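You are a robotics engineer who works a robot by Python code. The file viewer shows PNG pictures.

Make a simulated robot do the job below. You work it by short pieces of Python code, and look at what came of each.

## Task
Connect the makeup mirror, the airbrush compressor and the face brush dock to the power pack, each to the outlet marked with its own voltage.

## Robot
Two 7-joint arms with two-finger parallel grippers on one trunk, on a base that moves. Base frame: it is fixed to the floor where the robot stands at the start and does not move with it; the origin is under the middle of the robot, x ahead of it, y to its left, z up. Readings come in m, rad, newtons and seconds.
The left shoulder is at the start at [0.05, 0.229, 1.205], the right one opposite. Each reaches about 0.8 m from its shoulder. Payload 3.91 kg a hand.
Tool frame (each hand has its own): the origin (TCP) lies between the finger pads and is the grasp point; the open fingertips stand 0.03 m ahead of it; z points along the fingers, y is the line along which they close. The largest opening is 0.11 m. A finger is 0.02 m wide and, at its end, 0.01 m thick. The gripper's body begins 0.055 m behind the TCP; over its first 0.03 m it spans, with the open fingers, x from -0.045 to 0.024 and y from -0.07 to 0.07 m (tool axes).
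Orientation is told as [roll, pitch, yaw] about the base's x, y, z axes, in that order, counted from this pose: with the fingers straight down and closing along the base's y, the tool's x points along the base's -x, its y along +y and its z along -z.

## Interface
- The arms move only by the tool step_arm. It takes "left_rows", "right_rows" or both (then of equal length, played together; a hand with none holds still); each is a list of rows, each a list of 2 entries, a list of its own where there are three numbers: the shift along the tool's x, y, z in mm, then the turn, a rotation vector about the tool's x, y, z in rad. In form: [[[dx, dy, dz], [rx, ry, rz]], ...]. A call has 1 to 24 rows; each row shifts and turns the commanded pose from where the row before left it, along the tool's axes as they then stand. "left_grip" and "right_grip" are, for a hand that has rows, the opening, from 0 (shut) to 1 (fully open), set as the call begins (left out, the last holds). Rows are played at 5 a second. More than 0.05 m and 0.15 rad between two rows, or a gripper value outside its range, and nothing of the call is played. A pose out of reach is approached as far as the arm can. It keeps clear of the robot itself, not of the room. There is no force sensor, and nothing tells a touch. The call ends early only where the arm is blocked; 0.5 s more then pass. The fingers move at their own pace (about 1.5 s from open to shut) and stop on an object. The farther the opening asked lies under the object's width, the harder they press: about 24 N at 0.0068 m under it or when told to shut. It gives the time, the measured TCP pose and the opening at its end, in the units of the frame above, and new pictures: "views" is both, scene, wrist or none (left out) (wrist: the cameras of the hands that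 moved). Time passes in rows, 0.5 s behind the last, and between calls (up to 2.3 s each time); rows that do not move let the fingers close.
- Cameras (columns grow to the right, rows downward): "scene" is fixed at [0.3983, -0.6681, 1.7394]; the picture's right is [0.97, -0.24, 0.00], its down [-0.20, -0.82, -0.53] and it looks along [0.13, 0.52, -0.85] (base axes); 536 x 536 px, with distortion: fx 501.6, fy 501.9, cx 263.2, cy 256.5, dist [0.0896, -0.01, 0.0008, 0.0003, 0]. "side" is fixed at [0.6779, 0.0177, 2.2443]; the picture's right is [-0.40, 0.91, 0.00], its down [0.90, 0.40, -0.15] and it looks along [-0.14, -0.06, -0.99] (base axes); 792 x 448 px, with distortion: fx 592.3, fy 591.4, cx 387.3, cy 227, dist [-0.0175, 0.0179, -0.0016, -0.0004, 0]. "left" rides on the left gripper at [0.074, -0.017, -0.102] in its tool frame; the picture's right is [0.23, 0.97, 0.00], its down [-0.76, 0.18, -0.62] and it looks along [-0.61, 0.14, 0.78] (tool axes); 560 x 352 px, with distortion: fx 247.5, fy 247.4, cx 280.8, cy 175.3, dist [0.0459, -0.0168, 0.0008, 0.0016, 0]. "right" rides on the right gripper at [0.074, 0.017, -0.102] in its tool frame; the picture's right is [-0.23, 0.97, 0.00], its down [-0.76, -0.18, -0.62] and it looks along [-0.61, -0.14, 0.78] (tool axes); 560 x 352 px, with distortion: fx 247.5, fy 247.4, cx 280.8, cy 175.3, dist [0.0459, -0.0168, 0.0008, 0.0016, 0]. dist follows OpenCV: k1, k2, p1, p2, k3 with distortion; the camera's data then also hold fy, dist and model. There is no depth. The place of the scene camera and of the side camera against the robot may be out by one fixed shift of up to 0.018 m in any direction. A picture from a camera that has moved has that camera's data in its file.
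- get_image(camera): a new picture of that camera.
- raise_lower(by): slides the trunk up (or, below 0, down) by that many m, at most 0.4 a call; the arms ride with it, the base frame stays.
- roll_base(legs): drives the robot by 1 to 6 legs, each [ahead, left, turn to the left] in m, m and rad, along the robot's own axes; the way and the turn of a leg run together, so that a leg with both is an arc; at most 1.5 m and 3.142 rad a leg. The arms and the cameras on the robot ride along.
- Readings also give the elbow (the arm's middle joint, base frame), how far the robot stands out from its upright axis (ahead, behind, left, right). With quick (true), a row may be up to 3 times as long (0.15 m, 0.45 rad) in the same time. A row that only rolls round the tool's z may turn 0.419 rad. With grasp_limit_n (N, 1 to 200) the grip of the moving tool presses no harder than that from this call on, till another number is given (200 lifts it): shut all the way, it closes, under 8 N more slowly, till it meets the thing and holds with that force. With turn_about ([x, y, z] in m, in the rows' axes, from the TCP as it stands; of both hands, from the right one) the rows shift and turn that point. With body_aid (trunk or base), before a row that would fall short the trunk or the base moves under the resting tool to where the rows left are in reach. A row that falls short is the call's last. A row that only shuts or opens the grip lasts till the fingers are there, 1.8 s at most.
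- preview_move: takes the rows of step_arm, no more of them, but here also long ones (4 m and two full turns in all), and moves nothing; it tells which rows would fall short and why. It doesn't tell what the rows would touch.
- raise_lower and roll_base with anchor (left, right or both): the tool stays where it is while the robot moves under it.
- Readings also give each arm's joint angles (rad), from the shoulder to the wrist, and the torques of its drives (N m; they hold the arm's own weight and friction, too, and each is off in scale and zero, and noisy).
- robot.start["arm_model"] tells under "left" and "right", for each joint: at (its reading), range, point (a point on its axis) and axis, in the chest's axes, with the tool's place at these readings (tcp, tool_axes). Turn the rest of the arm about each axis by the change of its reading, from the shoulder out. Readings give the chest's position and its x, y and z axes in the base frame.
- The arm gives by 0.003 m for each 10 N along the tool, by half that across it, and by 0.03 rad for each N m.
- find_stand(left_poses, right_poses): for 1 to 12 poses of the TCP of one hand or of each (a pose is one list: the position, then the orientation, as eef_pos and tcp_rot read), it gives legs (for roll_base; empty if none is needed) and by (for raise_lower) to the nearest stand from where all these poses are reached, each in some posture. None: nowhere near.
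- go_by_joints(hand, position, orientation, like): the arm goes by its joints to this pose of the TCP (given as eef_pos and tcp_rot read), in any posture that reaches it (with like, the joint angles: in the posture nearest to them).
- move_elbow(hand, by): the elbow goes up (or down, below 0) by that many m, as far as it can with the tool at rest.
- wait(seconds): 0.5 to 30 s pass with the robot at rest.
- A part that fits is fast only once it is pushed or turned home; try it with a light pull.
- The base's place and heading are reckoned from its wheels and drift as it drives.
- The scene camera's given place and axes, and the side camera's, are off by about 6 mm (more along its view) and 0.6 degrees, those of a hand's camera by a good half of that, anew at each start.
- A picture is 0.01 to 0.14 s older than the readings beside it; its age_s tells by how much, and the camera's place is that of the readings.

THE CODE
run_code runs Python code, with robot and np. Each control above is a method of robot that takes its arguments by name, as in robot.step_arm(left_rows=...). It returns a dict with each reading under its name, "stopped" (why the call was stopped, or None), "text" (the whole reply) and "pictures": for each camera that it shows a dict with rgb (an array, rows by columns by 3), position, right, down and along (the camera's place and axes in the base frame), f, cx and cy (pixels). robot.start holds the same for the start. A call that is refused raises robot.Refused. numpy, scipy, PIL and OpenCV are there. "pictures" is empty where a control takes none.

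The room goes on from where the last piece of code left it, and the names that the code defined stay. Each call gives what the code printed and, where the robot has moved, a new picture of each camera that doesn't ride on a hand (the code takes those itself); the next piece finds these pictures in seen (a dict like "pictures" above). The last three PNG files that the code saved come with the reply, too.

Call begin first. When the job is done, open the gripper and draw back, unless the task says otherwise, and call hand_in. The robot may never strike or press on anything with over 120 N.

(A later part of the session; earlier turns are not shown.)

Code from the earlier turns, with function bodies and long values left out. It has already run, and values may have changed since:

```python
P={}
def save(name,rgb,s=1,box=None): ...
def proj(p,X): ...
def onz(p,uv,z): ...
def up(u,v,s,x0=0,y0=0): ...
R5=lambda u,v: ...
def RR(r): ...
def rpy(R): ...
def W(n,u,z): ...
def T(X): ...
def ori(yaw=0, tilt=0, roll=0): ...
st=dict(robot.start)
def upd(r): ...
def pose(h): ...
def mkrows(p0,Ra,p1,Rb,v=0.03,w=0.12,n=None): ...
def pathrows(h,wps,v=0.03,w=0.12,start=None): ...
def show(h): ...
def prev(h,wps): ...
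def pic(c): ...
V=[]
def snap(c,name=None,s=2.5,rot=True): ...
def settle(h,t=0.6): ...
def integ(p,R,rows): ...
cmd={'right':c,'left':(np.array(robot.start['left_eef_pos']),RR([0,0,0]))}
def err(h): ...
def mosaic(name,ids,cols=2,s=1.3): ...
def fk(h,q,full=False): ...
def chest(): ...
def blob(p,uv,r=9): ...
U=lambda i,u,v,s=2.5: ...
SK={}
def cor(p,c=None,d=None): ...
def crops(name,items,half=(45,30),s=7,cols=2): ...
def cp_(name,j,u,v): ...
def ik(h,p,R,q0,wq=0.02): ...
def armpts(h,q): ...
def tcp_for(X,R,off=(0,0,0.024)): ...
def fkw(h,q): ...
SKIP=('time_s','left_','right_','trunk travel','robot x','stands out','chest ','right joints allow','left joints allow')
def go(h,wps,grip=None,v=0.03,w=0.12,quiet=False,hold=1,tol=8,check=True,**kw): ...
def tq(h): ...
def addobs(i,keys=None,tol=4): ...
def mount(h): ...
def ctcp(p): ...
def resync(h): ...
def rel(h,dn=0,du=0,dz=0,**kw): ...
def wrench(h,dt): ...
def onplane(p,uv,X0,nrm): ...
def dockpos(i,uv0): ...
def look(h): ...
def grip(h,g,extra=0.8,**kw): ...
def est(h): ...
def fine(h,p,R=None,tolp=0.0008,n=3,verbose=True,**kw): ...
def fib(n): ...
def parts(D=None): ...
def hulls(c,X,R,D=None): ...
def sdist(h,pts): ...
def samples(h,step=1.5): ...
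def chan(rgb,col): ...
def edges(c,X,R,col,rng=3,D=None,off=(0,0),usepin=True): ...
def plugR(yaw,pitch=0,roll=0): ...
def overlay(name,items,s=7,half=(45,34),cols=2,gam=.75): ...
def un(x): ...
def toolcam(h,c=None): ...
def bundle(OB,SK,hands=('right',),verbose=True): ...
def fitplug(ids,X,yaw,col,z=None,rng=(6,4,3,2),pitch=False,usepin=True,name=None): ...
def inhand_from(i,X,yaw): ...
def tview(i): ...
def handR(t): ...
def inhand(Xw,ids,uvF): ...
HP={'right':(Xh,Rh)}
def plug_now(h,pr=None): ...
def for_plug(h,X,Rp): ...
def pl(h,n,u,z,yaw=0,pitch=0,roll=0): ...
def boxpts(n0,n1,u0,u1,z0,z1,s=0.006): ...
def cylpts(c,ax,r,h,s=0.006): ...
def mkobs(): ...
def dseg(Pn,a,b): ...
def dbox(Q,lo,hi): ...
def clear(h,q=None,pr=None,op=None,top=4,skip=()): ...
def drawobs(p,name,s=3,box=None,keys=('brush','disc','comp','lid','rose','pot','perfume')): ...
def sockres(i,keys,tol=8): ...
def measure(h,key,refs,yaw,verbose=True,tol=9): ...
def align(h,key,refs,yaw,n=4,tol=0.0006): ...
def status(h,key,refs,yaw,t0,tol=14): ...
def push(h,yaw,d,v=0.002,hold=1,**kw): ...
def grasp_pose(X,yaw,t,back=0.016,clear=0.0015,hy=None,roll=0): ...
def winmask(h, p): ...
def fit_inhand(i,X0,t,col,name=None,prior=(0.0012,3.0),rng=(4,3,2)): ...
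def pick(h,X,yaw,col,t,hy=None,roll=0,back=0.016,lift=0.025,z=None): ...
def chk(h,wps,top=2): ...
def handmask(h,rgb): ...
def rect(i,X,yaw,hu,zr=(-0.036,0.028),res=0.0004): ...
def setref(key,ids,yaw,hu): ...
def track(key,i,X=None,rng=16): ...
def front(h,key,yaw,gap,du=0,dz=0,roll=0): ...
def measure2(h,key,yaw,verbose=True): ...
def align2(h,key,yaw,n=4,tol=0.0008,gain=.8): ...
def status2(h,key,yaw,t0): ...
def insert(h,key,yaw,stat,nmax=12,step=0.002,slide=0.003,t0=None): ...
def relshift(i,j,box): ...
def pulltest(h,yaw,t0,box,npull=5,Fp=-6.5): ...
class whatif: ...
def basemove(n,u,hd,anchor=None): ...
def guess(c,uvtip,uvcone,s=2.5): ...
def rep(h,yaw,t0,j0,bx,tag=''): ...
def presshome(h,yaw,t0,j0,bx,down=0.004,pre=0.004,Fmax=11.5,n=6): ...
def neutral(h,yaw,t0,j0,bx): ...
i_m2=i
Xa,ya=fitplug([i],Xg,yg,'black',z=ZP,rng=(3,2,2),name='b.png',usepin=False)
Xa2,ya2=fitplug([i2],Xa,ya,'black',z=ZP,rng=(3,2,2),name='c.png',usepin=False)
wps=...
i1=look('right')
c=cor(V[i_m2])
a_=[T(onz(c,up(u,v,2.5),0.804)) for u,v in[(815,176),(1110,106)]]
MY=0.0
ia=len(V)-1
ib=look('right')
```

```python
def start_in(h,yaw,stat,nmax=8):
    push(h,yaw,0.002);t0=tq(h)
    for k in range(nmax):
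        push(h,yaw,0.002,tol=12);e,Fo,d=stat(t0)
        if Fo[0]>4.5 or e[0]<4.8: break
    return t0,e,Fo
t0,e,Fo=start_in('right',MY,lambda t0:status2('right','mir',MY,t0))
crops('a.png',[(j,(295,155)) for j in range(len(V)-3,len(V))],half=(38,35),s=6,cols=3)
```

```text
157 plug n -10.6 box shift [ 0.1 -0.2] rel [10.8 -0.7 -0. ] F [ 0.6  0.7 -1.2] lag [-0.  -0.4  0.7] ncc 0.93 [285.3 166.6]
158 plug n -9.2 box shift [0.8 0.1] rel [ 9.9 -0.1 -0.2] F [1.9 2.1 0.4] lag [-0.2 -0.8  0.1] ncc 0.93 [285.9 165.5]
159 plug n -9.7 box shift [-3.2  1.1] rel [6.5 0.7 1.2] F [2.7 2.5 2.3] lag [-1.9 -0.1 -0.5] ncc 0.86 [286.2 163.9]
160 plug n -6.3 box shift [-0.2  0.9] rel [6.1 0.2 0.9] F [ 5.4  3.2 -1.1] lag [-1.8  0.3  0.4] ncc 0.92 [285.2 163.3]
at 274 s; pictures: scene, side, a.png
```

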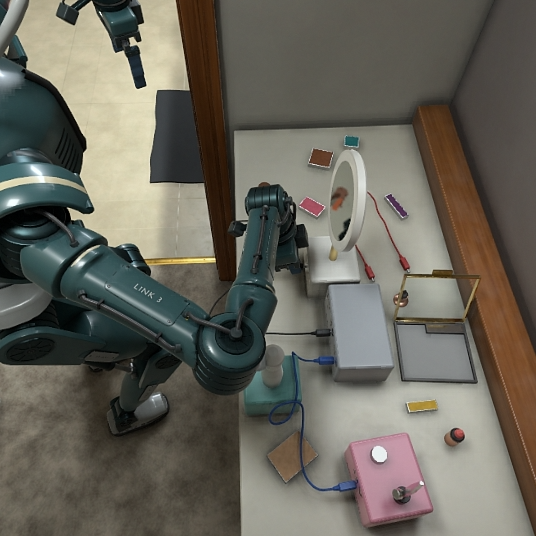

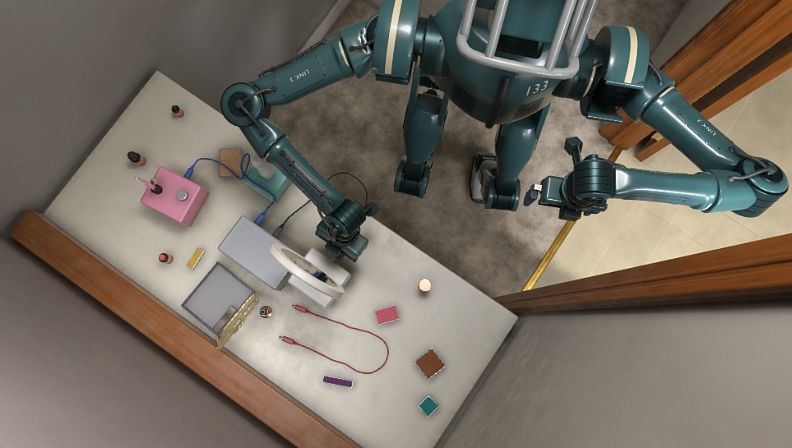

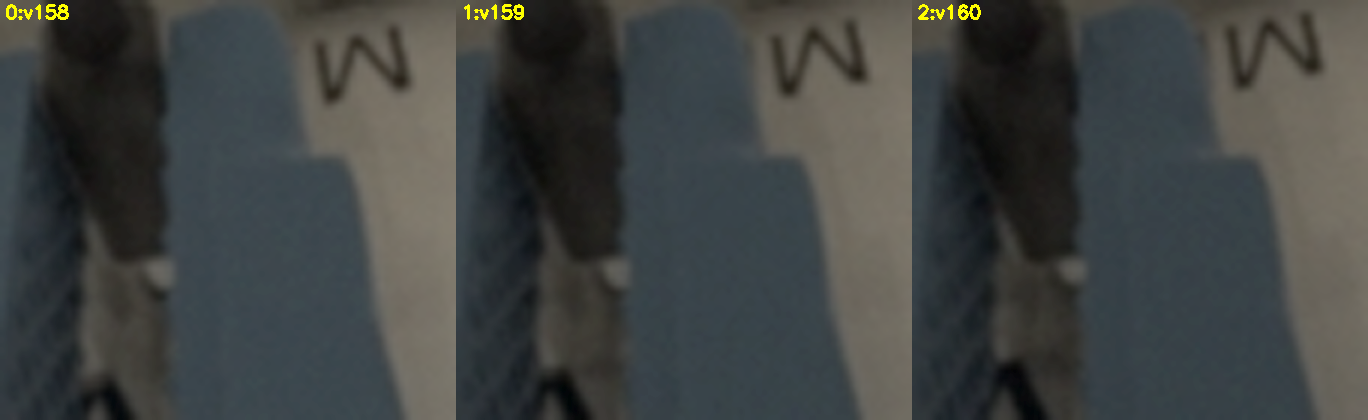

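```python
bx=(311,114,332,140);j0=len(V)-1
push('right',MY,0.002,tol=12);rep('right',MY,t0,j0,bx,'push')
rel('right',dz=-0.003,du=-0.0005,quiet=True,tol=12);rep('right',MY,t0,j0,bx,'down')
for k in range(7):
    push('right',MY,0.0015,tol=14);Fo=rep('right',MY,t0,j0,bx,'push');print('   step',relshift(len(V)-2,len(V)-1,bx))
    if Fo[0]>13: break
crops('a.png',[(j,(295,150)) for j in range(len(V)-6,len(V))],half=(38,40),s=6,cols=3)
```

```text
push 161 F [ 7.8  2.1 -1.4] plug [623.7 -41.2 841.1] lag [-2.1 -0.9 -0.8] label shift [-0.06 -1.18  0.98]
down 162 F [ 7.5  0.3 -6.3] plug [624.8 -41.6 841.5] lag [-1.9 -0.5  2. ] label shift [-0.23 -1.72  0.96]
push 163 F [11.1  2.8 -7.2] plug [624.9 -41.7 842.5] lag [-2.8 -0.2  4. ] label shift [-0.2  -2.21  0.96]
   step [-0.08 -0.52  0.96]
push 164 F [10.6  2.7 -7.3] plug [625.1 -41.7 842.5] lag [-4.  -0.2  4. ] label shift [-0.2  -2.46  0.93]
   step [ 0.01 -0.23  0.98]
push 165 F [ 9.8  2.9 -6.1] plug [628.1 -41.7 841.8] lag [-3.6  0.2  3.2] label shift [-0.66 -5.01  0.95]
   step [-0.23 -2.27  0.94]
push 166 F [ 9.3  2.6 -6.6] plug [630.  -42.5 841.7] lag [-2.8 -1.2  2.8] label shift [-0.79 -7.42  0.82]
   step [-0.23 -2.01  0.96]
push 167 F [11.5  2.2 -5.6] plug [630.2 -42.7 841.9] lag [-4.1 -1.1  2.9] label shift [-0.78 -7.78  0.78]
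   step [-0.   -0.13  0.99]
push 168 F [15.6  0.1 -6.1] plug [629.6 -42.3 841.8] lag [-5.6 -1.2  3. ] label shift [-0.8  -7.44  0.82]
   step [-0.03  0.11  0.99]
at 278 s; pictures: scene, side, a.png
```

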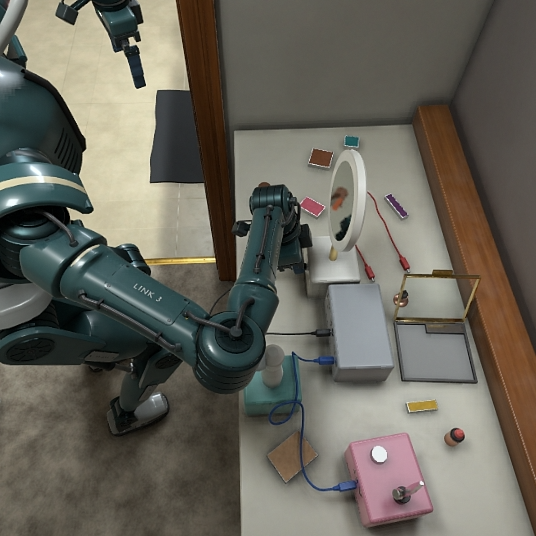

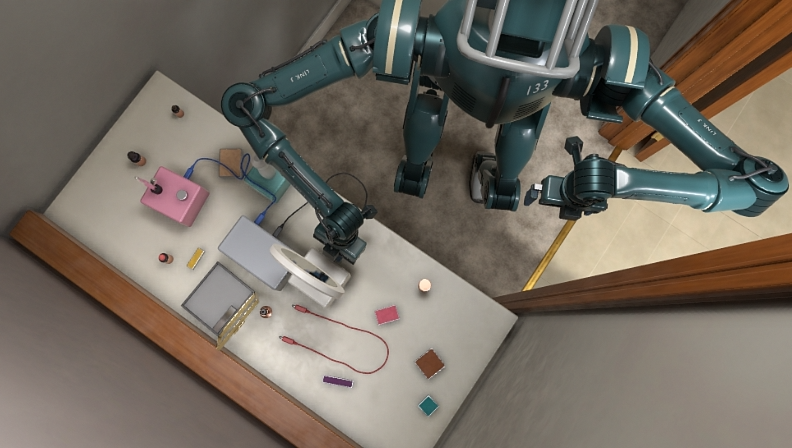

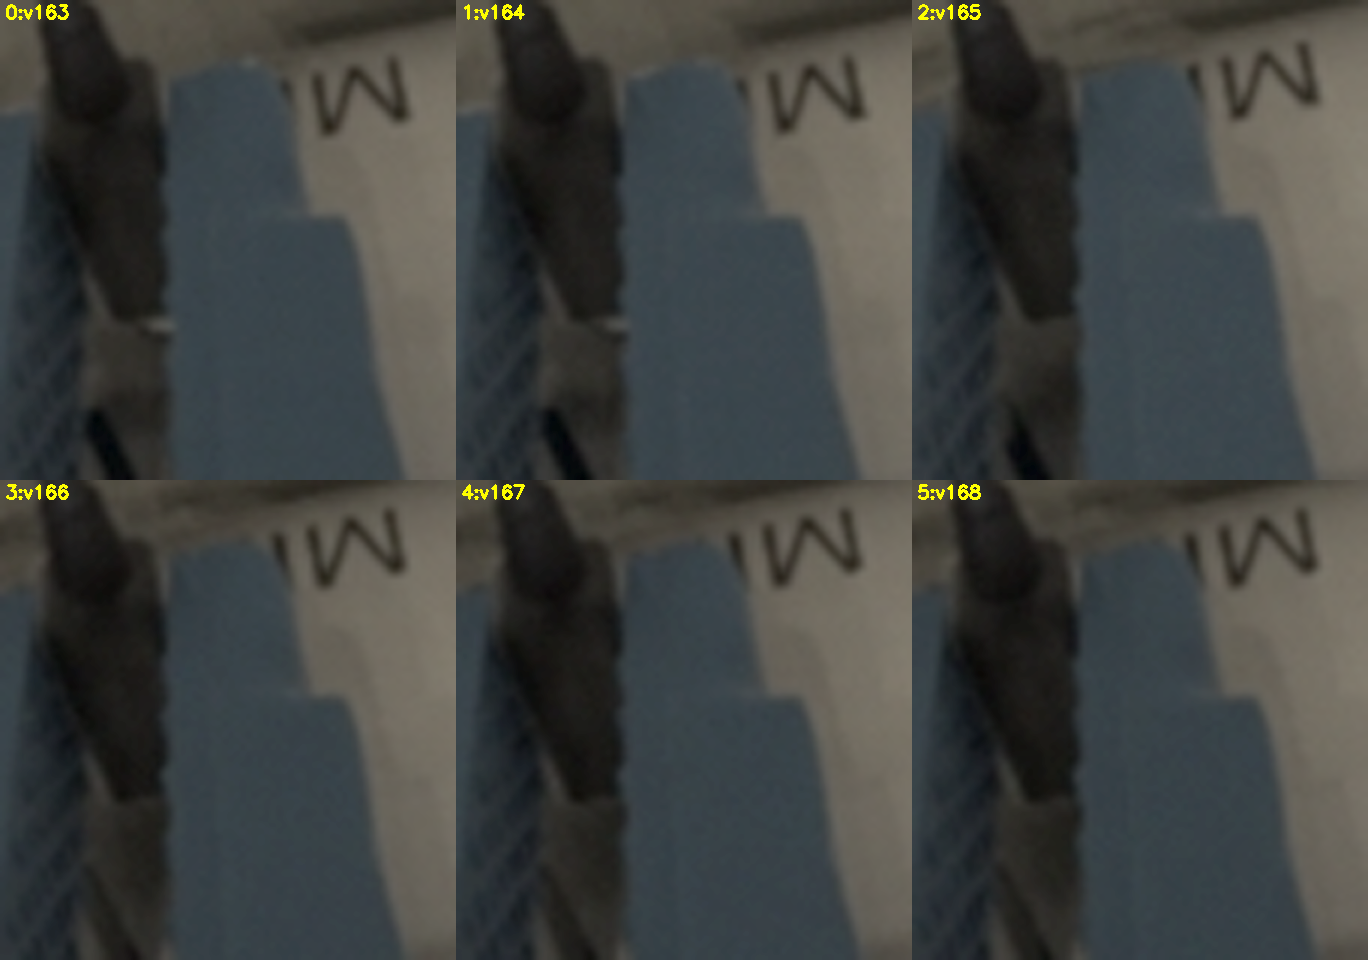

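```python
j0=168;bx=(311,110,332,132)
def lightpull(h,yaw,t0,j0,bx,Fp=-5.0,n=4):
    neutral(h,yaw,t0,j0,bx)
    for k in range(n):
        push(h,yaw,-0.0018,tol=12)
        if rep(h,yaw,t0,j0,bx,'pull')[0]<Fp: break
lightpull('right',MY,t0,j0,bx)
presshome('right',MY,t0,j0,bx,down=0.003,pre=0.003);neutral('right',MY,t0,j0,bx)
grip('right',0.3,extra=0.5);j3=look('right')
crops('a.png',[(j,(290,150)) for j in [j0,j3-1,j3]],half=(38,40),s=6,cols=3)
resync('right');p,R=cmd['right']
wps=[(p+W(-0.008,0.0,0.028),None),(W(0.56,-0.06,0.93),ori(0,20))];chk('right',wps)
go('right',wps[:1],v=0.008,quiet=True);go('right',wps[1:],v=0.02,grip=0.9,hold=3)
i=look('right');save('b.png',V[i]['rgb'],2.5);sockres(i,['p5'])
```

```text
neutral 169 F [ 7.1 -0.2 -0. ] plug [629.8 -42.2 841.7] lag [-2.1 -1.4  0.5] label shift [-0.05 -0.14  0.99]
pull 170 F [-0.1 -0.2  1.9] plug [630.  -42.2 841.6] lag [-0.3 -1.3  0.4] label shift [-0.06 -0.16  0.99]
pull 171 F [-2.4  1.2 -1.7] plug [629.9 -42.1 841.7] lag [ 1.3 -1.3  0.2] label shift [-0.1  -0.37  0.96]
pull 172 F [-5.5  3.3 -2.4] plug [629.6 -42.2 841.6] lag [ 2.9 -1.2 -0. ] label shift [-0.16 -0.51  0.95]
push 173 F [ 3.9  2.5 -7. ] plug [629.7 -42.  841.4] lag [-1.6 -1.3  3.1] label shift [-0.12 -0.25  0.97]
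push 174 F [ 7.6  1.8 -7.5] plug [629.7 -42.8 841.8] lag [-2.9 -1.3  3.2] label shift [-0.1  -0.12  0.99]
push 175 F [10.4  2.2 -7.2] plug [629.7 -42.1 841.9] lag [-4.3 -1.2  3.3] label shift [-0.05 -0.13  0.99]
push 176 F [11.6 -0.  -6.9] plug [629.8 -42.6 841.4] lag [-5.7 -1.3  3.4] label shift [-0.07 -0.05  0.99]
neutral 177 F [ 5.2 -0.6 -0.1] plug [629.8 -42.7 841.4] lag [-2.  -1.3  0.5] label shift [-0.09 -0.09  0.99]
grip 0.3 t 286.1 0.0331 -> 0.0331
[ 0.601 -0.042  0.896] ikerr 0.000 [(10, 'fing', 'mirbase'), (22, 'motor', 'disc')] [ 1.4  1.1 -1.6  2.   1.1 -1.4  1.5]
[ 0.56 -0.06  0.93] ikerr 0.000 [(32, 'fing', 'mirbase'), (43, 'motor', 'disc')] [ 1.4  1.2 -1.6  2.3  1.1 -1.5  1.6]
right T [ 0.5583 -0.0589  0.9318] yaw -0.1 tilt 19.9 roll -0.1 open 0.0991 elbowT [ 0.4635 -0.3566  1.1308] q [ 1.4   1.18 -1.54  2.27  1.09 -1.5   1.56] chest z 1.1538 t 289.4
p5 px [224.2263 163.8671] res [0.3 0.2] d on z [0.3 0.2 0. ] d on face [-0.   0.3  0.2] dia 5.2
at 289 s; pictures: scene, side, a.png, b.png
```

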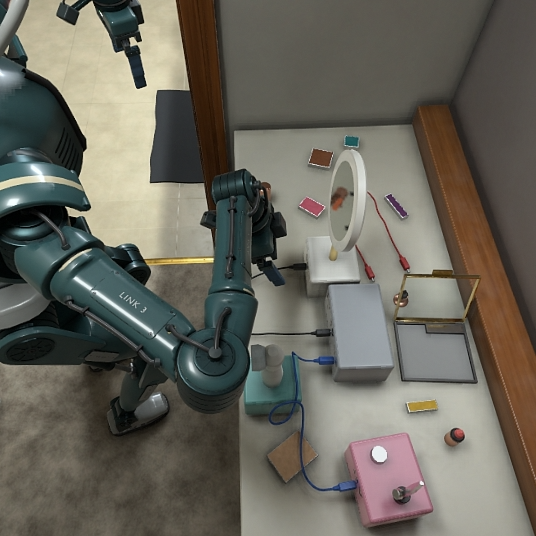

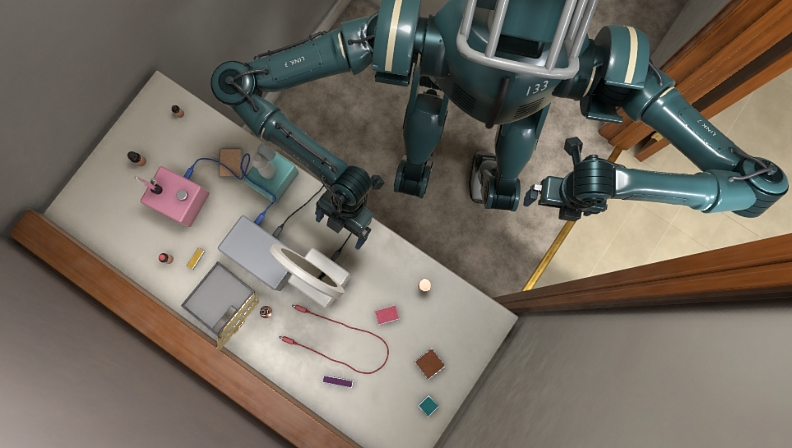

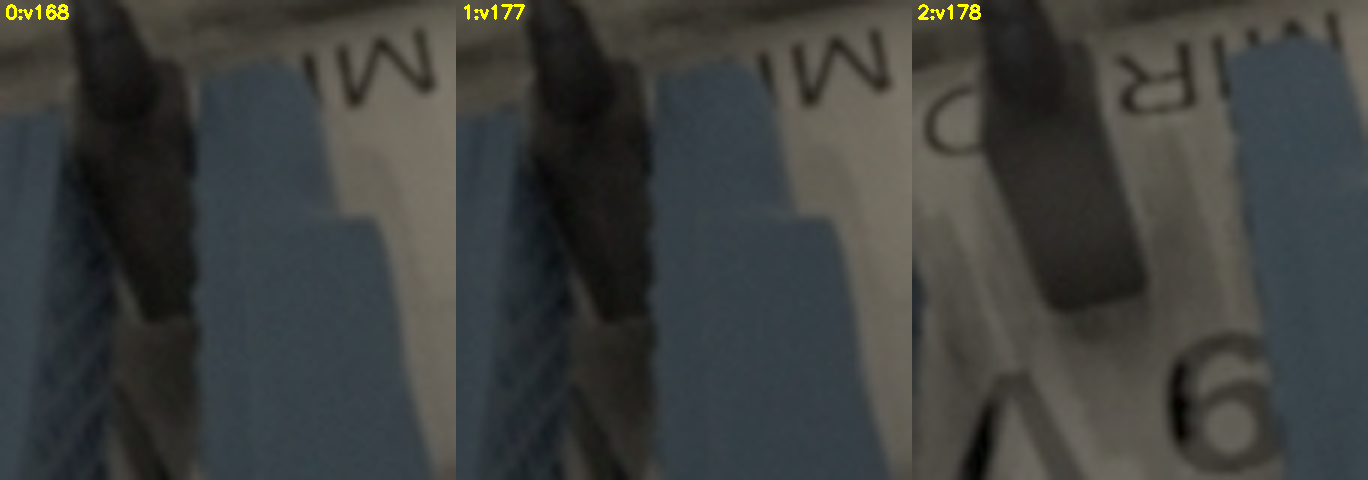

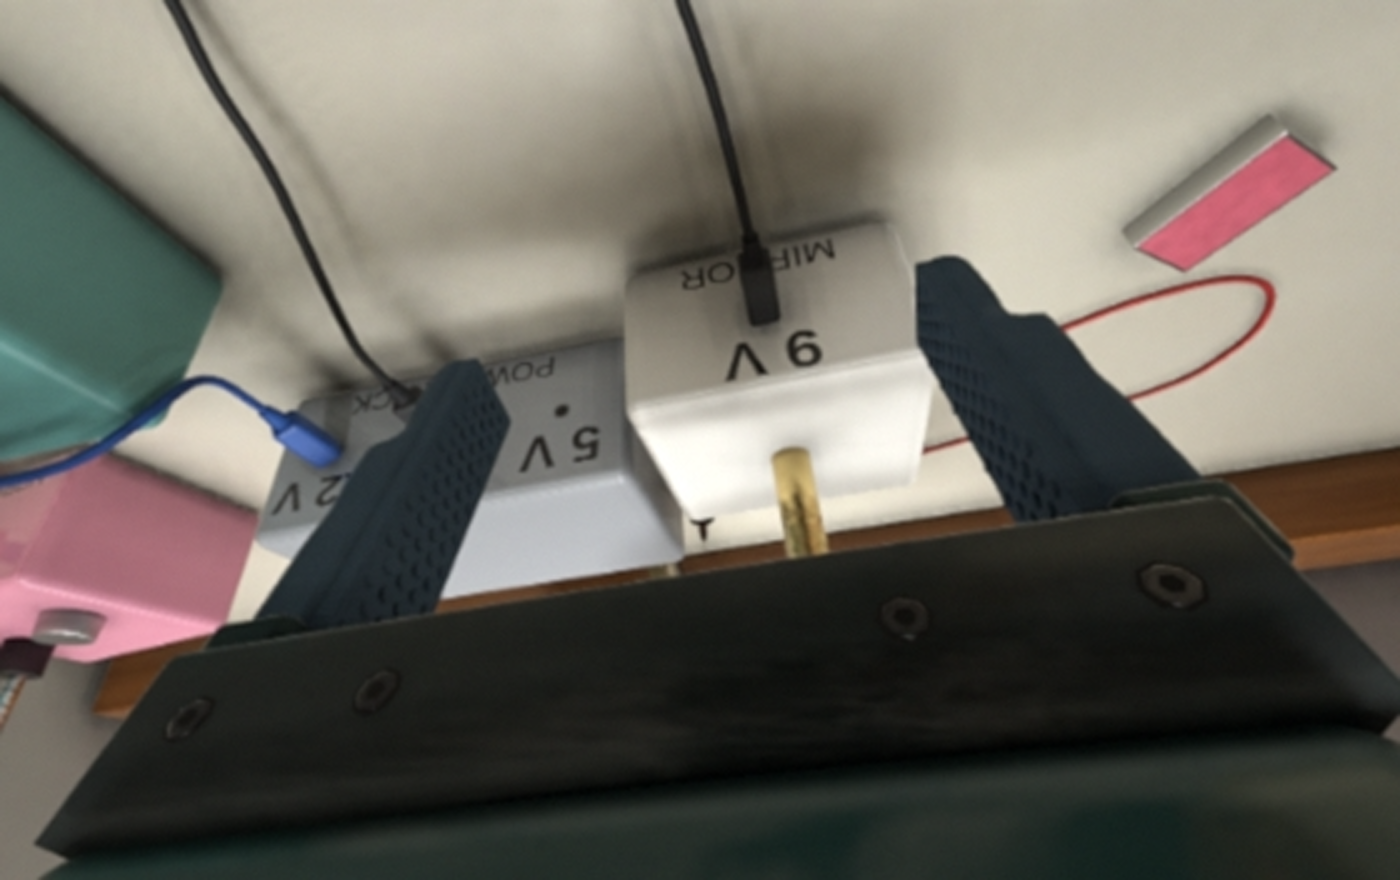

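```python
go('right',[(W(0.53,-0.07,1.0),None),(W(0.52,-0.08,1.12),None)],grip=0.5,hold=1)
# red cable's line, from the side camera, corrected by the offset seen on the blue plug
off=W(0.589,0.0638,0)+W(0,-0.0135,0)-onz(P['side'],(375,270),0.806)*[1,1,0];print('offset',T(off))
sd=pic('side')
for uv in[(301,309),(330,317),(360,329),(380,337),(387,347),(388,355),(383,366),(368,373),(340,362),(310,349),(288,340),(386,315),(338,381),(430,364)]:print(uv,T(onz(sd,uv,0.803)+off))
qL=st['left_joint angles']
for cand in[(0.07,-0.09,0),(0.10,-0.09,0),(0.10,-0.07,-5)]:
    with whatif(*cand):
        print(cand)
        for nm,pr in{'grab':(W(0.76,0.195,0.831),ori(0,12)),'mid':(W(0.76,0.17,1.0),ori(0,20)),'top':(W(0.74,0.17,1.15),ori(0,25)),'c1':(W(0.65,0.16,1.16),ori(0,20)),'c2':(W(0.55,0.12,1.15),ori(0,15)),'c3':(W(0.55,0.0,1.0),ori(0,15)),'end':(W(0.55,-0.13,0.88),ori(0,15))}.items():
            q,e=ik('left',*pr,[1.6,.7,-1.55,1.5,-1.5,1.4,-1.7]);print(' ',nm,'%.3f'%e,np.round(q,2),armpts('left',q)[0],clear('left',q=q,pr=pr,op=.03,top=2))
```

```text
right T [ 0.5179 -0.0783  1.1215] yaw -0.0 tilt 20.1 roll 0.1 open 0.0557 elbowT [ 0.4569 -0.3595  1.195 ] q [ 1.86  1.18 -1.28  2.29  1.67 -1.9   1.53] chest z 1.1504 t 291.6
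offset [-0.0005 -0.0069  0.    ]
(301, 309) [ 0.7677 -0.0431  0.803 ]
(330, 317) [0.7436 0.0255 0.803 ]
(360, 329) [0.726  0.1014 0.803 ]
(380, 337) [0.7144 0.1517 0.803 ]
(387, 347) [0.7243 0.1789 0.803 ]
(388, 355) [0.7384 0.1916 0.803 ]
(383, 366) [0.7664 0.1964 0.803 ]
(368, 373) [0.8001 0.1763 0.803 ]
(340, 362) [0.8168 0.1067 0.803 ]
(310, 349) [0.8326 0.0301 0.803 ]
(288, 340) [ 0.8453 -0.0257  0.803 ]
(386, 315) [0.6631 0.1339 0.803 ]
(338, 381) [0.8557 0.1283 0.803 ]
(430, 364) [0.6991 0.286  0.803 ]
(0.07, -0.09, 0)
  grab 0.096 [ 1.36  0.28 -1.65  0.4  -1.57  1.1  -2.99] [0.4164 0.2064 1.0863] [(77, 'carr', 'table'), (80, 'body', 'table')]
  mid 0.001 [ 1.64  0.45 -1.62  0.81 -1.64  1.27 -2.77] [0.407  0.2563 1.1692] [(66, 'body', 'disc'), (72, 'carr', 'disc')]
  top 0.001 [ 1.88  0.5  -1.57  0.9  -1.62  1.45 -2.74] [0.389  0.2687 1.2359] [(66, 'upper', 'lwall'), (79, 'fore', 'lwall')]
  c1 0.000 [ 1.92  0.7  -1.52  1.35 -1.58  1.63 -2.5 ] [0.3541 0.3238 1.2372] [(15, 'upper', 'lwall'), (28, 'fore', 'lwall')]
  c2 0.000 [ 1.93  0.81 -1.45  1.74 -1.47  1.75 -2.19] [0.334  0.3488 1.2323] [(4, 'upper', 'lwall'), (17, 'fore', 'lwall')]
  c3 0.000 [ 1.71  0.54 -1.63  1.82 -1.7   1.48 -1.85] [0.3938 0.281  1.1872] [(54, 'upper', 'lwall'), (67, 'fore', 'lwall')]
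  end 0.000 [ 1.51  0.11 -1.77  1.5  -1.88  1.32 -1.69] [0.4294 0.155  1.1275] [(62, 'fing', 'mirbase'), (74, 'body', 'brush')]
(0.1, -0.09, 0)
  grab 0.001 [ 1.37  0.43 -1.65  0.68 -1.62  1.12 -2.86] [0.4339 0.2497 1.0902] [(77, 'carr', 'table'), (80, 'body', 'table')]
  mid 0.000 [ 1.65  0.58 -1.63  1.06 -1.67  1.28 -2.64] [0.4199 0.2913 1.1713] [(44, 'upper', 'lwall'), (57, 'fore', 'lwall')]
  top 0.000 [ 1.89  0.61 -1.56  1.12 -1.64  1.48 -2.63] [0.4029 0.299  1.2338] [(36, 'upper', 'lwall'), (49, 'fore', 'lwall')]
  c1 0.000 [ 1.93  0.78 -1.49  1.5  -1.57  1.65 -2.42] [0.3699 0.342  1.2337] [(-6, 'upper', 'lwall'), (7, 'fore', 'lwall')]
  c2 0.000 [ 1.93  0.86 -1.42  1.86 -1.44  1.77 -2.12] [0.3527 0.3604 1.2303] [(-16, 'upper', 'lwall'), (-3, 'fore', 'lwall')]
  c3 0.000 [ 1.71  0.57 -1.63  1.94 -1.71  1.5  -1.77] [0.4192 0.2894 1.1879] [(46, 'upper', 'lwall'), (59, 'fore', 'lwall')]
  end 0.000 [ 1.51  0.13 -1.77  1.62 -1.91  1.35 -1.59] [0.459  0.1609 1.1269] [(62, 'fing', 'mirbase'), (74, 'body', 'brush')]
(0.1, -0.07, -5)
  grab 0.001 [ 1.38  0.59 -1.68  0.89 -1.65  1.11 -2.72] [0.4453 0.2867 1.0964] [(49, 'upper', 'lwall'), (62, 'fore', 'lwall')]
  mid 0.000 [ 1.66  0.71 -1.64  1.2  -1.7   1.3  -2.54] [0.433  0.3174 1.172 ] [(18, 'upper', 'lwall'), (31, 'fore', 'lwall')]
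  top 0.000 [ 1.9   0.72 -1.56  1.24 -1.66  1.51 -2.54] [0.4176 0.323  1.2304] [(13, 'upper', 'lwall'), (26, 'fore', 'lwall')]
  c1 0.000 [ 1.94  0.87 -1.48  1.59 -1.58  1.69 -2.34] [0.3888 0.3597 1.2288] [(-24, 'upper', 'lwall'), (-11, 'fore', 'lwall')]
  c2 0.000 [ 1.94  0.93 -1.41  1.93 -1.43  1.8  -2.03] [0.3768 0.3723 1.2269] [(-36, 'upper', 'lwall'), (-23, 'fore', 'lwall')]
  c3 0.000 [ 1.72  0.62 -1.63  1.99 -1.71  1.52 -1.69] [0.4439 0.2952 1.1872] [(40, 'upper', 'lwall'), (53, 'fore', 'lwall')]
  end 0.000 [ 1.51  0.18 -1.77  1.64 -1.92  1.37 -1.52] [0.4794 0.1632 1.1267] [(62, 'fing', 'mirbase'), (74, 'body', 'brush')]
at 292 s; pictures: scene, side
```

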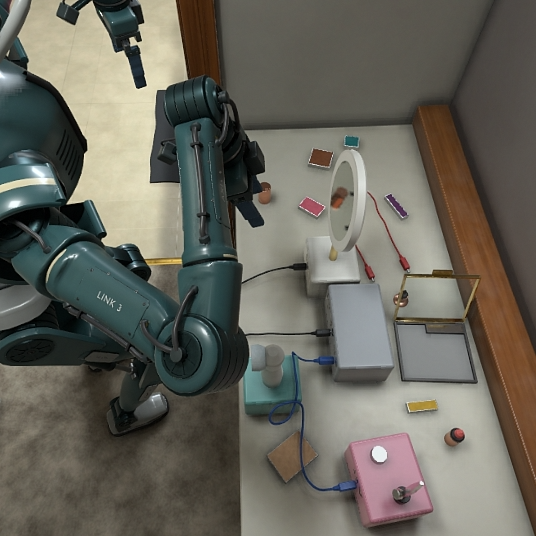

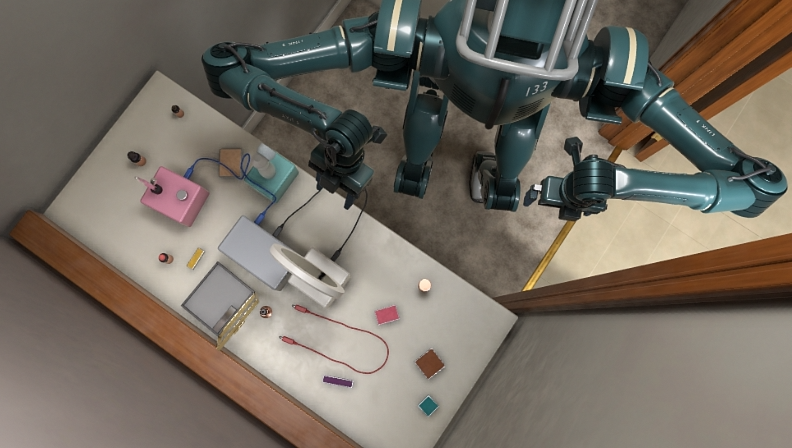

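```python
r=upd(robot.move_elbow(hand='left',by=-0.18));print([l for l in r['text'].split('\n') if l.strip() and not l.startswith(SKIP)]);show('left');print(clear('left'))
def basechk(cands):
    for cand in cands:
        with whatif(*cand):
            print(cand,'L',[np.round(x,2).tolist() for x in armpts('left',st['left_joint angles'])[::2]],clear('left',top=1),'R',[np.round(x,2).tolist() for x in armpts('right',st['right_joint angles'])[::2]],clear('right',top=1))
basechk([(0.08,0.025,25),(0.06,-0.02,25),(0.06,-0.02,12),(0.06,-0.02,0),(0.06,-0.08,0),(0.10,-0.15,0)])
```

```text
['left hand out of reach, approached as far as the arm can: row 1']
left T [0.2898 0.2955 1.1013] yaw 25.3 tilt -0.0 roll -0.1 open 0.1099 elbowT [0.1608 0.5298 1.1599] q [ 1.54  0.74 -1.    2.25 -1.22  2.01 -1.56] chest z 1.1538 t 292.9
[(77, 'fore', 'lwall'), (82, 'motor', 'lwall'), (88, 'wrist', 'lwall'), (102, 'body', 'lwall')]
(0.08, 0.025, 25) L [[0.16, 0.53, 1.16], [0.29, 0.3, 1.1]] [(76, 'fore', 'lwall')] R [[0.46, -0.36, 1.19], [0.52, -0.08, 1.12]] [(126, 'fing', 'disc')]
(0.06, -0.02, 25) L [[0.14, 0.49, 1.16], [0.27, 0.25, 1.1]] [(115, 'fore', 'lwall')] R [[0.44, -0.41, 1.19], [0.5, -0.12, 1.12]] [(145, 'fing', 'brush')]
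(0.06, -0.02, 12) L [[0.26, 0.46, 1.16], [0.33, 0.2, 1.1]] [(53, 'fore', 'lwall')] R [[0.34, -0.48, 1.19], [0.46, -0.22, 1.12]] [(111, 'fing', 'brush')]
(0.06, -0.02, 0) L [[0.35, 0.41, 1.16], [0.37, 0.14, 1.1]] [(-35, 'upper', 'lwall')] R [[0.24, -0.53, 1.19], [0.41, -0.3, 1.12]] [(116, 'upper', 'rwall')]
(0.06, -0.08, 0) L [[0.35, 0.35, 1.16], [0.37, 0.08, 1.1]] [(-3, 'upper', 'lwall')] R [[0.24, -0.59, 1.19], [0.41, -0.36, 1.12]] [(56, 'upper', 'rwall')]
(0.1, -0.15, 0) L [[0.39, 0.28, 1.16], [0.41, 0.01, 1.1]] [(60, 'upper', 'lwall')] R [[0.28, -0.66, 1.19], [0.45, -0.43, 1.12]] [(-13, 'upper', 'rwall')]
at 293 s; pictures: scene, side
```

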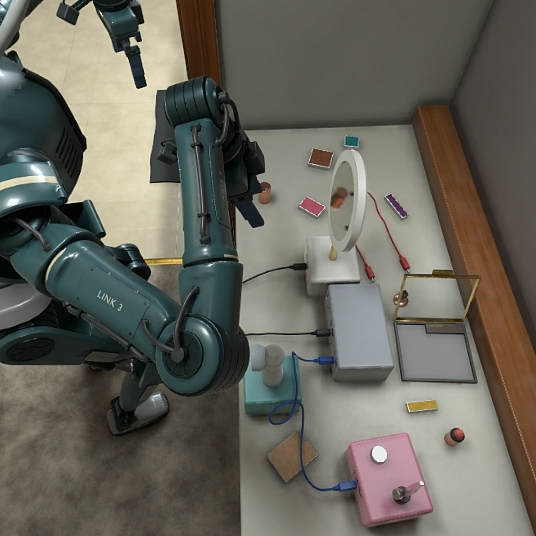

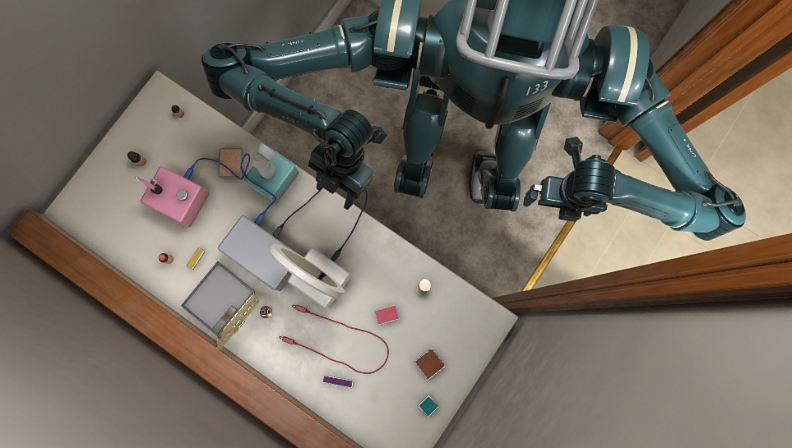

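```python
import inspect
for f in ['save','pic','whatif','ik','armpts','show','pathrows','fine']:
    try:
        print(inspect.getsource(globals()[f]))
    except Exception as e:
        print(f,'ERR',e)
a=pic('scene');b=pic('side')
save('a.png',a['rgb'],2);save('b.png',b['rgb'],2)
print(st['left_joint angles'],st['right_joint angles'])
print([ (j['range']) for j in robot.start['arm_model']['left']['joints']] if 'joints' in robot.start['arm_model']['left'] else robot.start['arm_model']['left'])
```

```text
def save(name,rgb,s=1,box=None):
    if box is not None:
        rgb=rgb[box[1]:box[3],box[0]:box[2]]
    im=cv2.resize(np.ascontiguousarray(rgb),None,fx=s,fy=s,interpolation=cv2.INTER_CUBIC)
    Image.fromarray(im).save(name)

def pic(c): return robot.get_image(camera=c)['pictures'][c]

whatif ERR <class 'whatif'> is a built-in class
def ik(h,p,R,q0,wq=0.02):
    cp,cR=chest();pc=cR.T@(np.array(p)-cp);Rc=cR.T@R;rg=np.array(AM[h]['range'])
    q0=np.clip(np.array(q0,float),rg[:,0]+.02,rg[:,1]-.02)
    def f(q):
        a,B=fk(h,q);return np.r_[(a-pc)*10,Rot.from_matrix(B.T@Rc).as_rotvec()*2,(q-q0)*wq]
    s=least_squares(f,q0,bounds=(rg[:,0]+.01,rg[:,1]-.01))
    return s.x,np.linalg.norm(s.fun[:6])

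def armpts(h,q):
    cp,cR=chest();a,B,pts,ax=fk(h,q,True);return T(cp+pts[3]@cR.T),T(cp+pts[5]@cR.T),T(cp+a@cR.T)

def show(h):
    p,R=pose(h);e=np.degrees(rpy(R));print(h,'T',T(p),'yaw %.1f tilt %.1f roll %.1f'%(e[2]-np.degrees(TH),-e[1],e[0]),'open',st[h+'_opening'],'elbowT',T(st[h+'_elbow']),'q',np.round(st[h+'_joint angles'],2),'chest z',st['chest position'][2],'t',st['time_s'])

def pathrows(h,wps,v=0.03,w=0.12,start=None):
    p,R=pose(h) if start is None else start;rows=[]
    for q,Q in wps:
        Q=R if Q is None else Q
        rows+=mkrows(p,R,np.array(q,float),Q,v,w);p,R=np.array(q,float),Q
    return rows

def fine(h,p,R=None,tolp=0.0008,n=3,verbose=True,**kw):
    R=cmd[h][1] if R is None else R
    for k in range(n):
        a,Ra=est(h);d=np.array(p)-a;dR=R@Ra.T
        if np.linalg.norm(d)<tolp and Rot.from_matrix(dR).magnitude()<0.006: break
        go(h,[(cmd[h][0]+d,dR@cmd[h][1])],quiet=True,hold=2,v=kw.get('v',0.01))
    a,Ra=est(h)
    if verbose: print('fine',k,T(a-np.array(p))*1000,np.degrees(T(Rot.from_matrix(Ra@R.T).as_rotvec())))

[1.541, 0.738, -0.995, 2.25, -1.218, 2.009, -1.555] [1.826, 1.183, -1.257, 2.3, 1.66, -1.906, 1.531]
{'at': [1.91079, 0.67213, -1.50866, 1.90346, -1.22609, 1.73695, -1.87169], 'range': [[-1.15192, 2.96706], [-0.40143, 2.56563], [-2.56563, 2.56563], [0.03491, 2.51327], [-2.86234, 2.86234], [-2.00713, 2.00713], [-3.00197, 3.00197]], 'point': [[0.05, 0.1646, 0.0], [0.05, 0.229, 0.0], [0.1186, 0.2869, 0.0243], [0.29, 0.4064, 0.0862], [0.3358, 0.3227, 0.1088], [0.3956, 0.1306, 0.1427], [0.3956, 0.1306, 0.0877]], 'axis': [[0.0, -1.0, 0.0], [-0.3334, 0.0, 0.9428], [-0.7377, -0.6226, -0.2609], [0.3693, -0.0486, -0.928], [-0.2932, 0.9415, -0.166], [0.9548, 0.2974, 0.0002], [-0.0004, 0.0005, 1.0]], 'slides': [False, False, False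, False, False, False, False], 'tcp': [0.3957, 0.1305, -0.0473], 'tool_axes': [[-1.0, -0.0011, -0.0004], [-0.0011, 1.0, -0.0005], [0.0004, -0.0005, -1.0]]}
at 293 s; pictures: a.png, b.png
```

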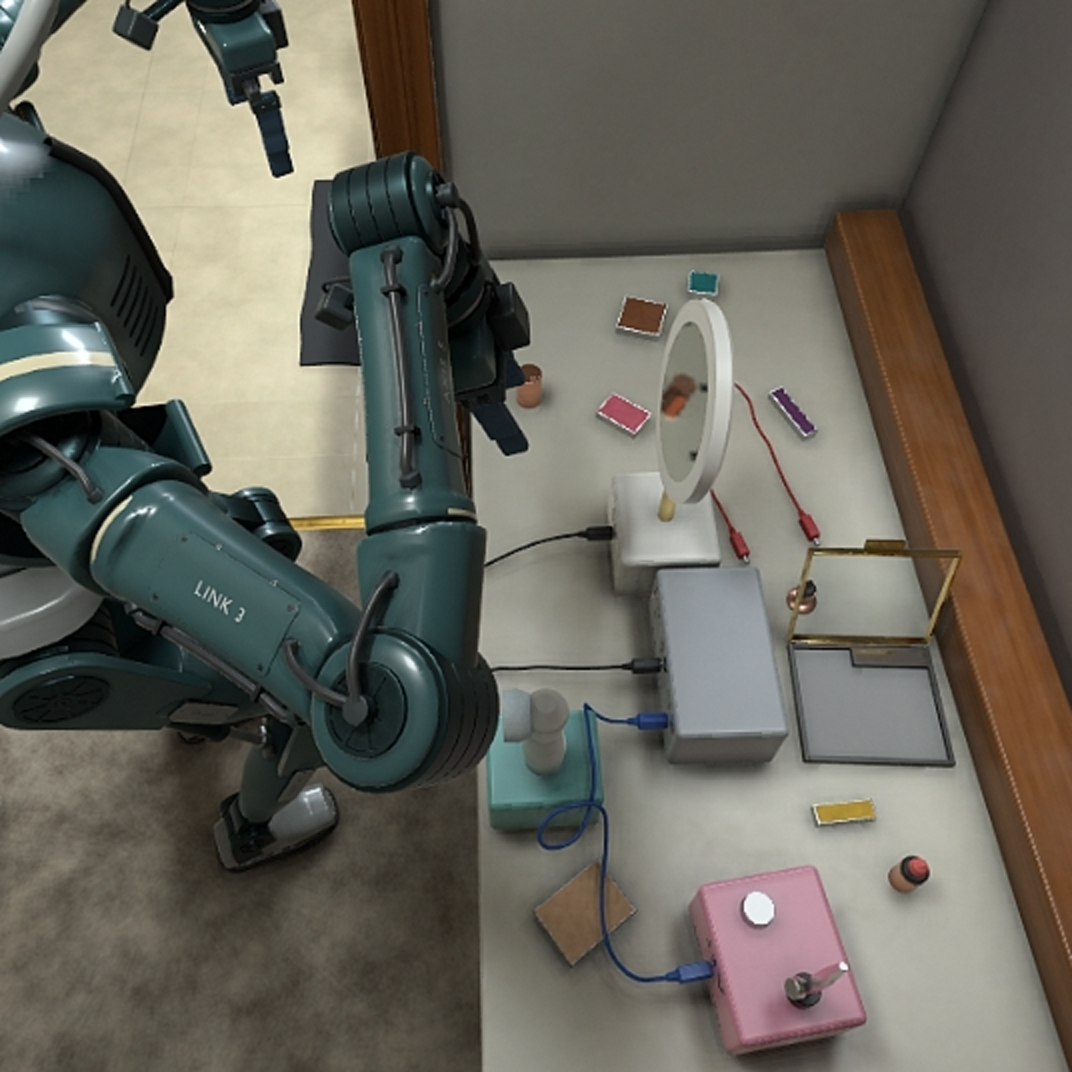

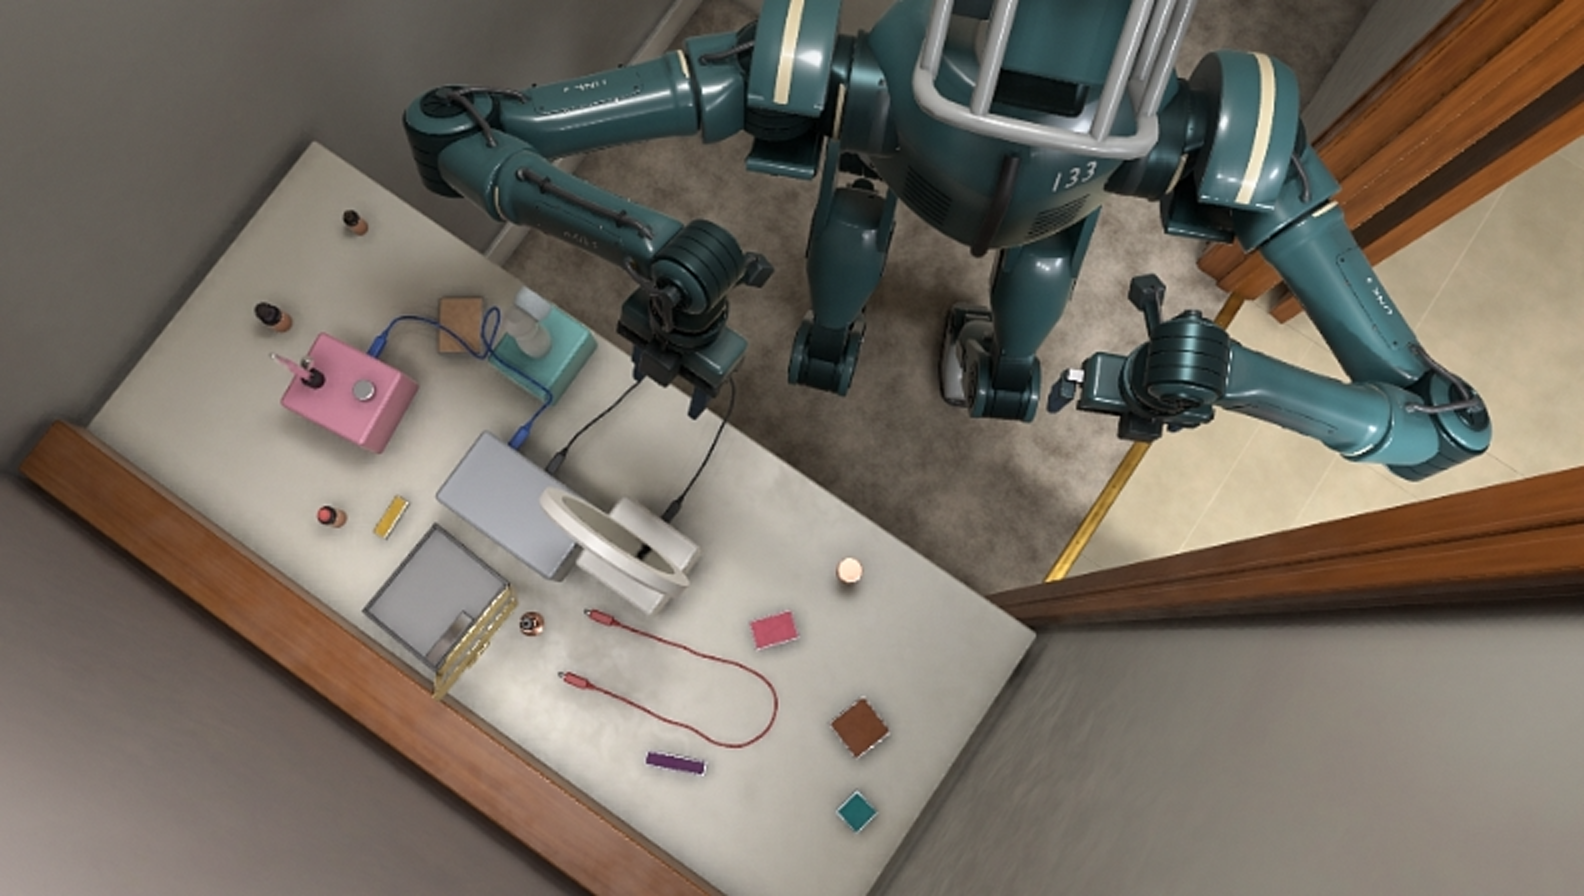

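```python
cmd['left']=pose('left');resync('right');OBS=mkobs()
wps=[(W(0.535,-0.02,1.09),ori(20,50))]
chk('right',wps)
go('right',wps,v=0.02,w=0.08)
r=upd(robot.move_elbow(hand='right',by=-0.08));print([l for l in r['text'].split('\n') if l.strip() and not l.startswith(SKIP)])
upd(robot.wait(seconds=0.6));resync('right');show('right');print(clear('right'))
basechk([(0.07,-0.05,25),(0.07,-0.12,25),(0.07,-0.12,12),(0.10,-0.15,12),(0.10,-0.15,0)])
```

```text
[ 0.535 -0.02   1.09 ] ikerr 0.176 [(87, 'fing', 'disc'), (99, 'fing', 'disc')] [ 1.6  1.2 -1.3  2.5  1.  -1.6  1.4]
PREVIEW: right hand would fall short: row 7, 8 (row 7: joint 4 at its end (1 is at the shoulder); short by 0.006 m and 0.07 rad; the last pose is in reach with the trunk moved by -0.05 m; with body_aid the robot looks for a place from which the rows are in reach)
Traceback (most recent call last):
  File "code86", line 4, in <module>
    go('right',wps,v=0.02,w=0.08)
    ~~^^^^^^^^^^^^^^^^^^^^^^^^^^^
  File "code16", line 10, in go
    print('PREVIEW:',t);raise RuntimeError('not in reach')
                        ^^^^^^^^^^^^^^^^^^^^^^^^^^^^^^^^^^
RuntimeError: not in reach
at 293 s; pictures: scene, side
```

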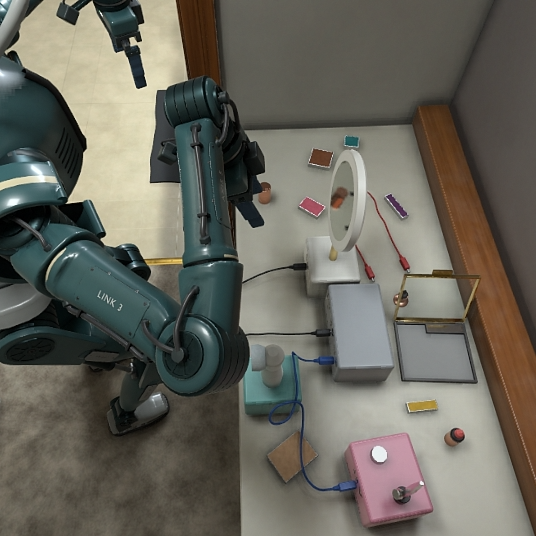

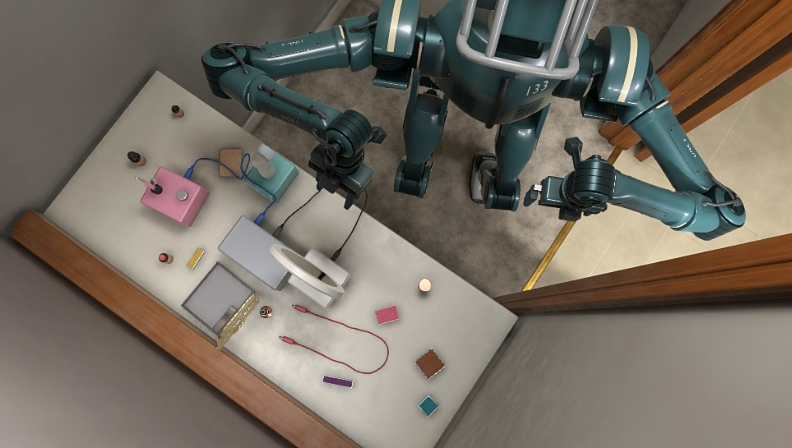

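```python
wps=[(W(0.55,-0.03,1.08),ori(20,36))]
chk('right',wps)
go('right',wps,v=0.02,w=0.08)
r=upd(robot.move_elbow(hand='right',by=-0.07));print([l for l in r['text'].split('\n') if l.strip() and not l.startswith(SKIP)])
upd(robot.wait(seconds=0.6));resync('right');show('right');print(clear('right'))
basechk([(0.07,-0.05,25),(0.07,-0.12,25),(0.07,-0.12,12),(0.10,-0.15,12),(0.10,-0.15,0)])
```

```text
[ 0.55 -0.03  1.08] ikerr 0.000 [(74, 'fing', 'disc'), (99, 'fing', 'disc')] [ 1.7  1.2 -1.3  2.4  1.2 -1.6  1.3]
right T [ 0.5497 -0.0308  1.0804] yaw 19.9 tilt 35.9 roll 0.1 open 0.0557 elbowT [ 0.4542 -0.3632  1.17  ] q [ 1.67  1.21 -1.32  2.41  1.25 -1.59  1.26] chest z 1.1539 t 294.4
[]
right T [ 0.5506 -0.0317  1.0805] yaw 19.7 tilt 35.8 roll 0.1 open 0.0557 elbowT [ 0.47   -0.3335  1.1001] q [ 1.15  1.07 -0.74  2.41  1.15 -1.84  1.17] chest z 1.1518 t 296.4
[(58, 'upper', 'brush'), (71, 'fore', 'brush'), (74, 'fing', 'disc'), (109, 'motor', 'disc')]
(0.07, -0.05, 25) L [[0.16, 0.46, 1.15], [0.28, 0.22, 1.1]] [(120, 'fore', 'lwall')] R [[0.46, -0.41, 1.1], [0.54, -0.11, 1.08]] [(83, 'fing', 'disc')]
(0.07, -0.12, 25) L [[0.16, 0.39, 1.15], [0.28, 0.15, 1.1]] [(152, 'fore', 'lwall')] R [[0.46, -0.48, 1.1], [0.54, -0.18, 1.08]] [(80, 'fing', 'brush')]
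(0.07, -0.12, 12) L [[0.27, 0.36, 1.15], [0.34, 0.1, 1.1]] [(56, 'upper', 'lwall')] R [[0.37, -0.56, 1.1], [0.52, -0.28, 1.08]] [(58, 'fing', 'brush')]
(0.1, -0.15, 12) L [[0.3, 0.33, 1.15], [0.37, 0.07, 1.1]] [(47, 'upper', 'lwall')] R [[0.4, -0.59, 1.1], [0.55, -0.31, 1.08]] [(54, 'upper', 'rwall')]
(0.1, -0.15, 0) L [[0.39, 0.27, 1.15], [0.41, 0.01, 1.1]] [(61, 'upper', 'lwall')] R [[0.3, -0.64, 1.1], [0.5, -0.4, 1.08]] [(1, 'upper', 'rwall')]
at 296 s; pictures: scene, side
```

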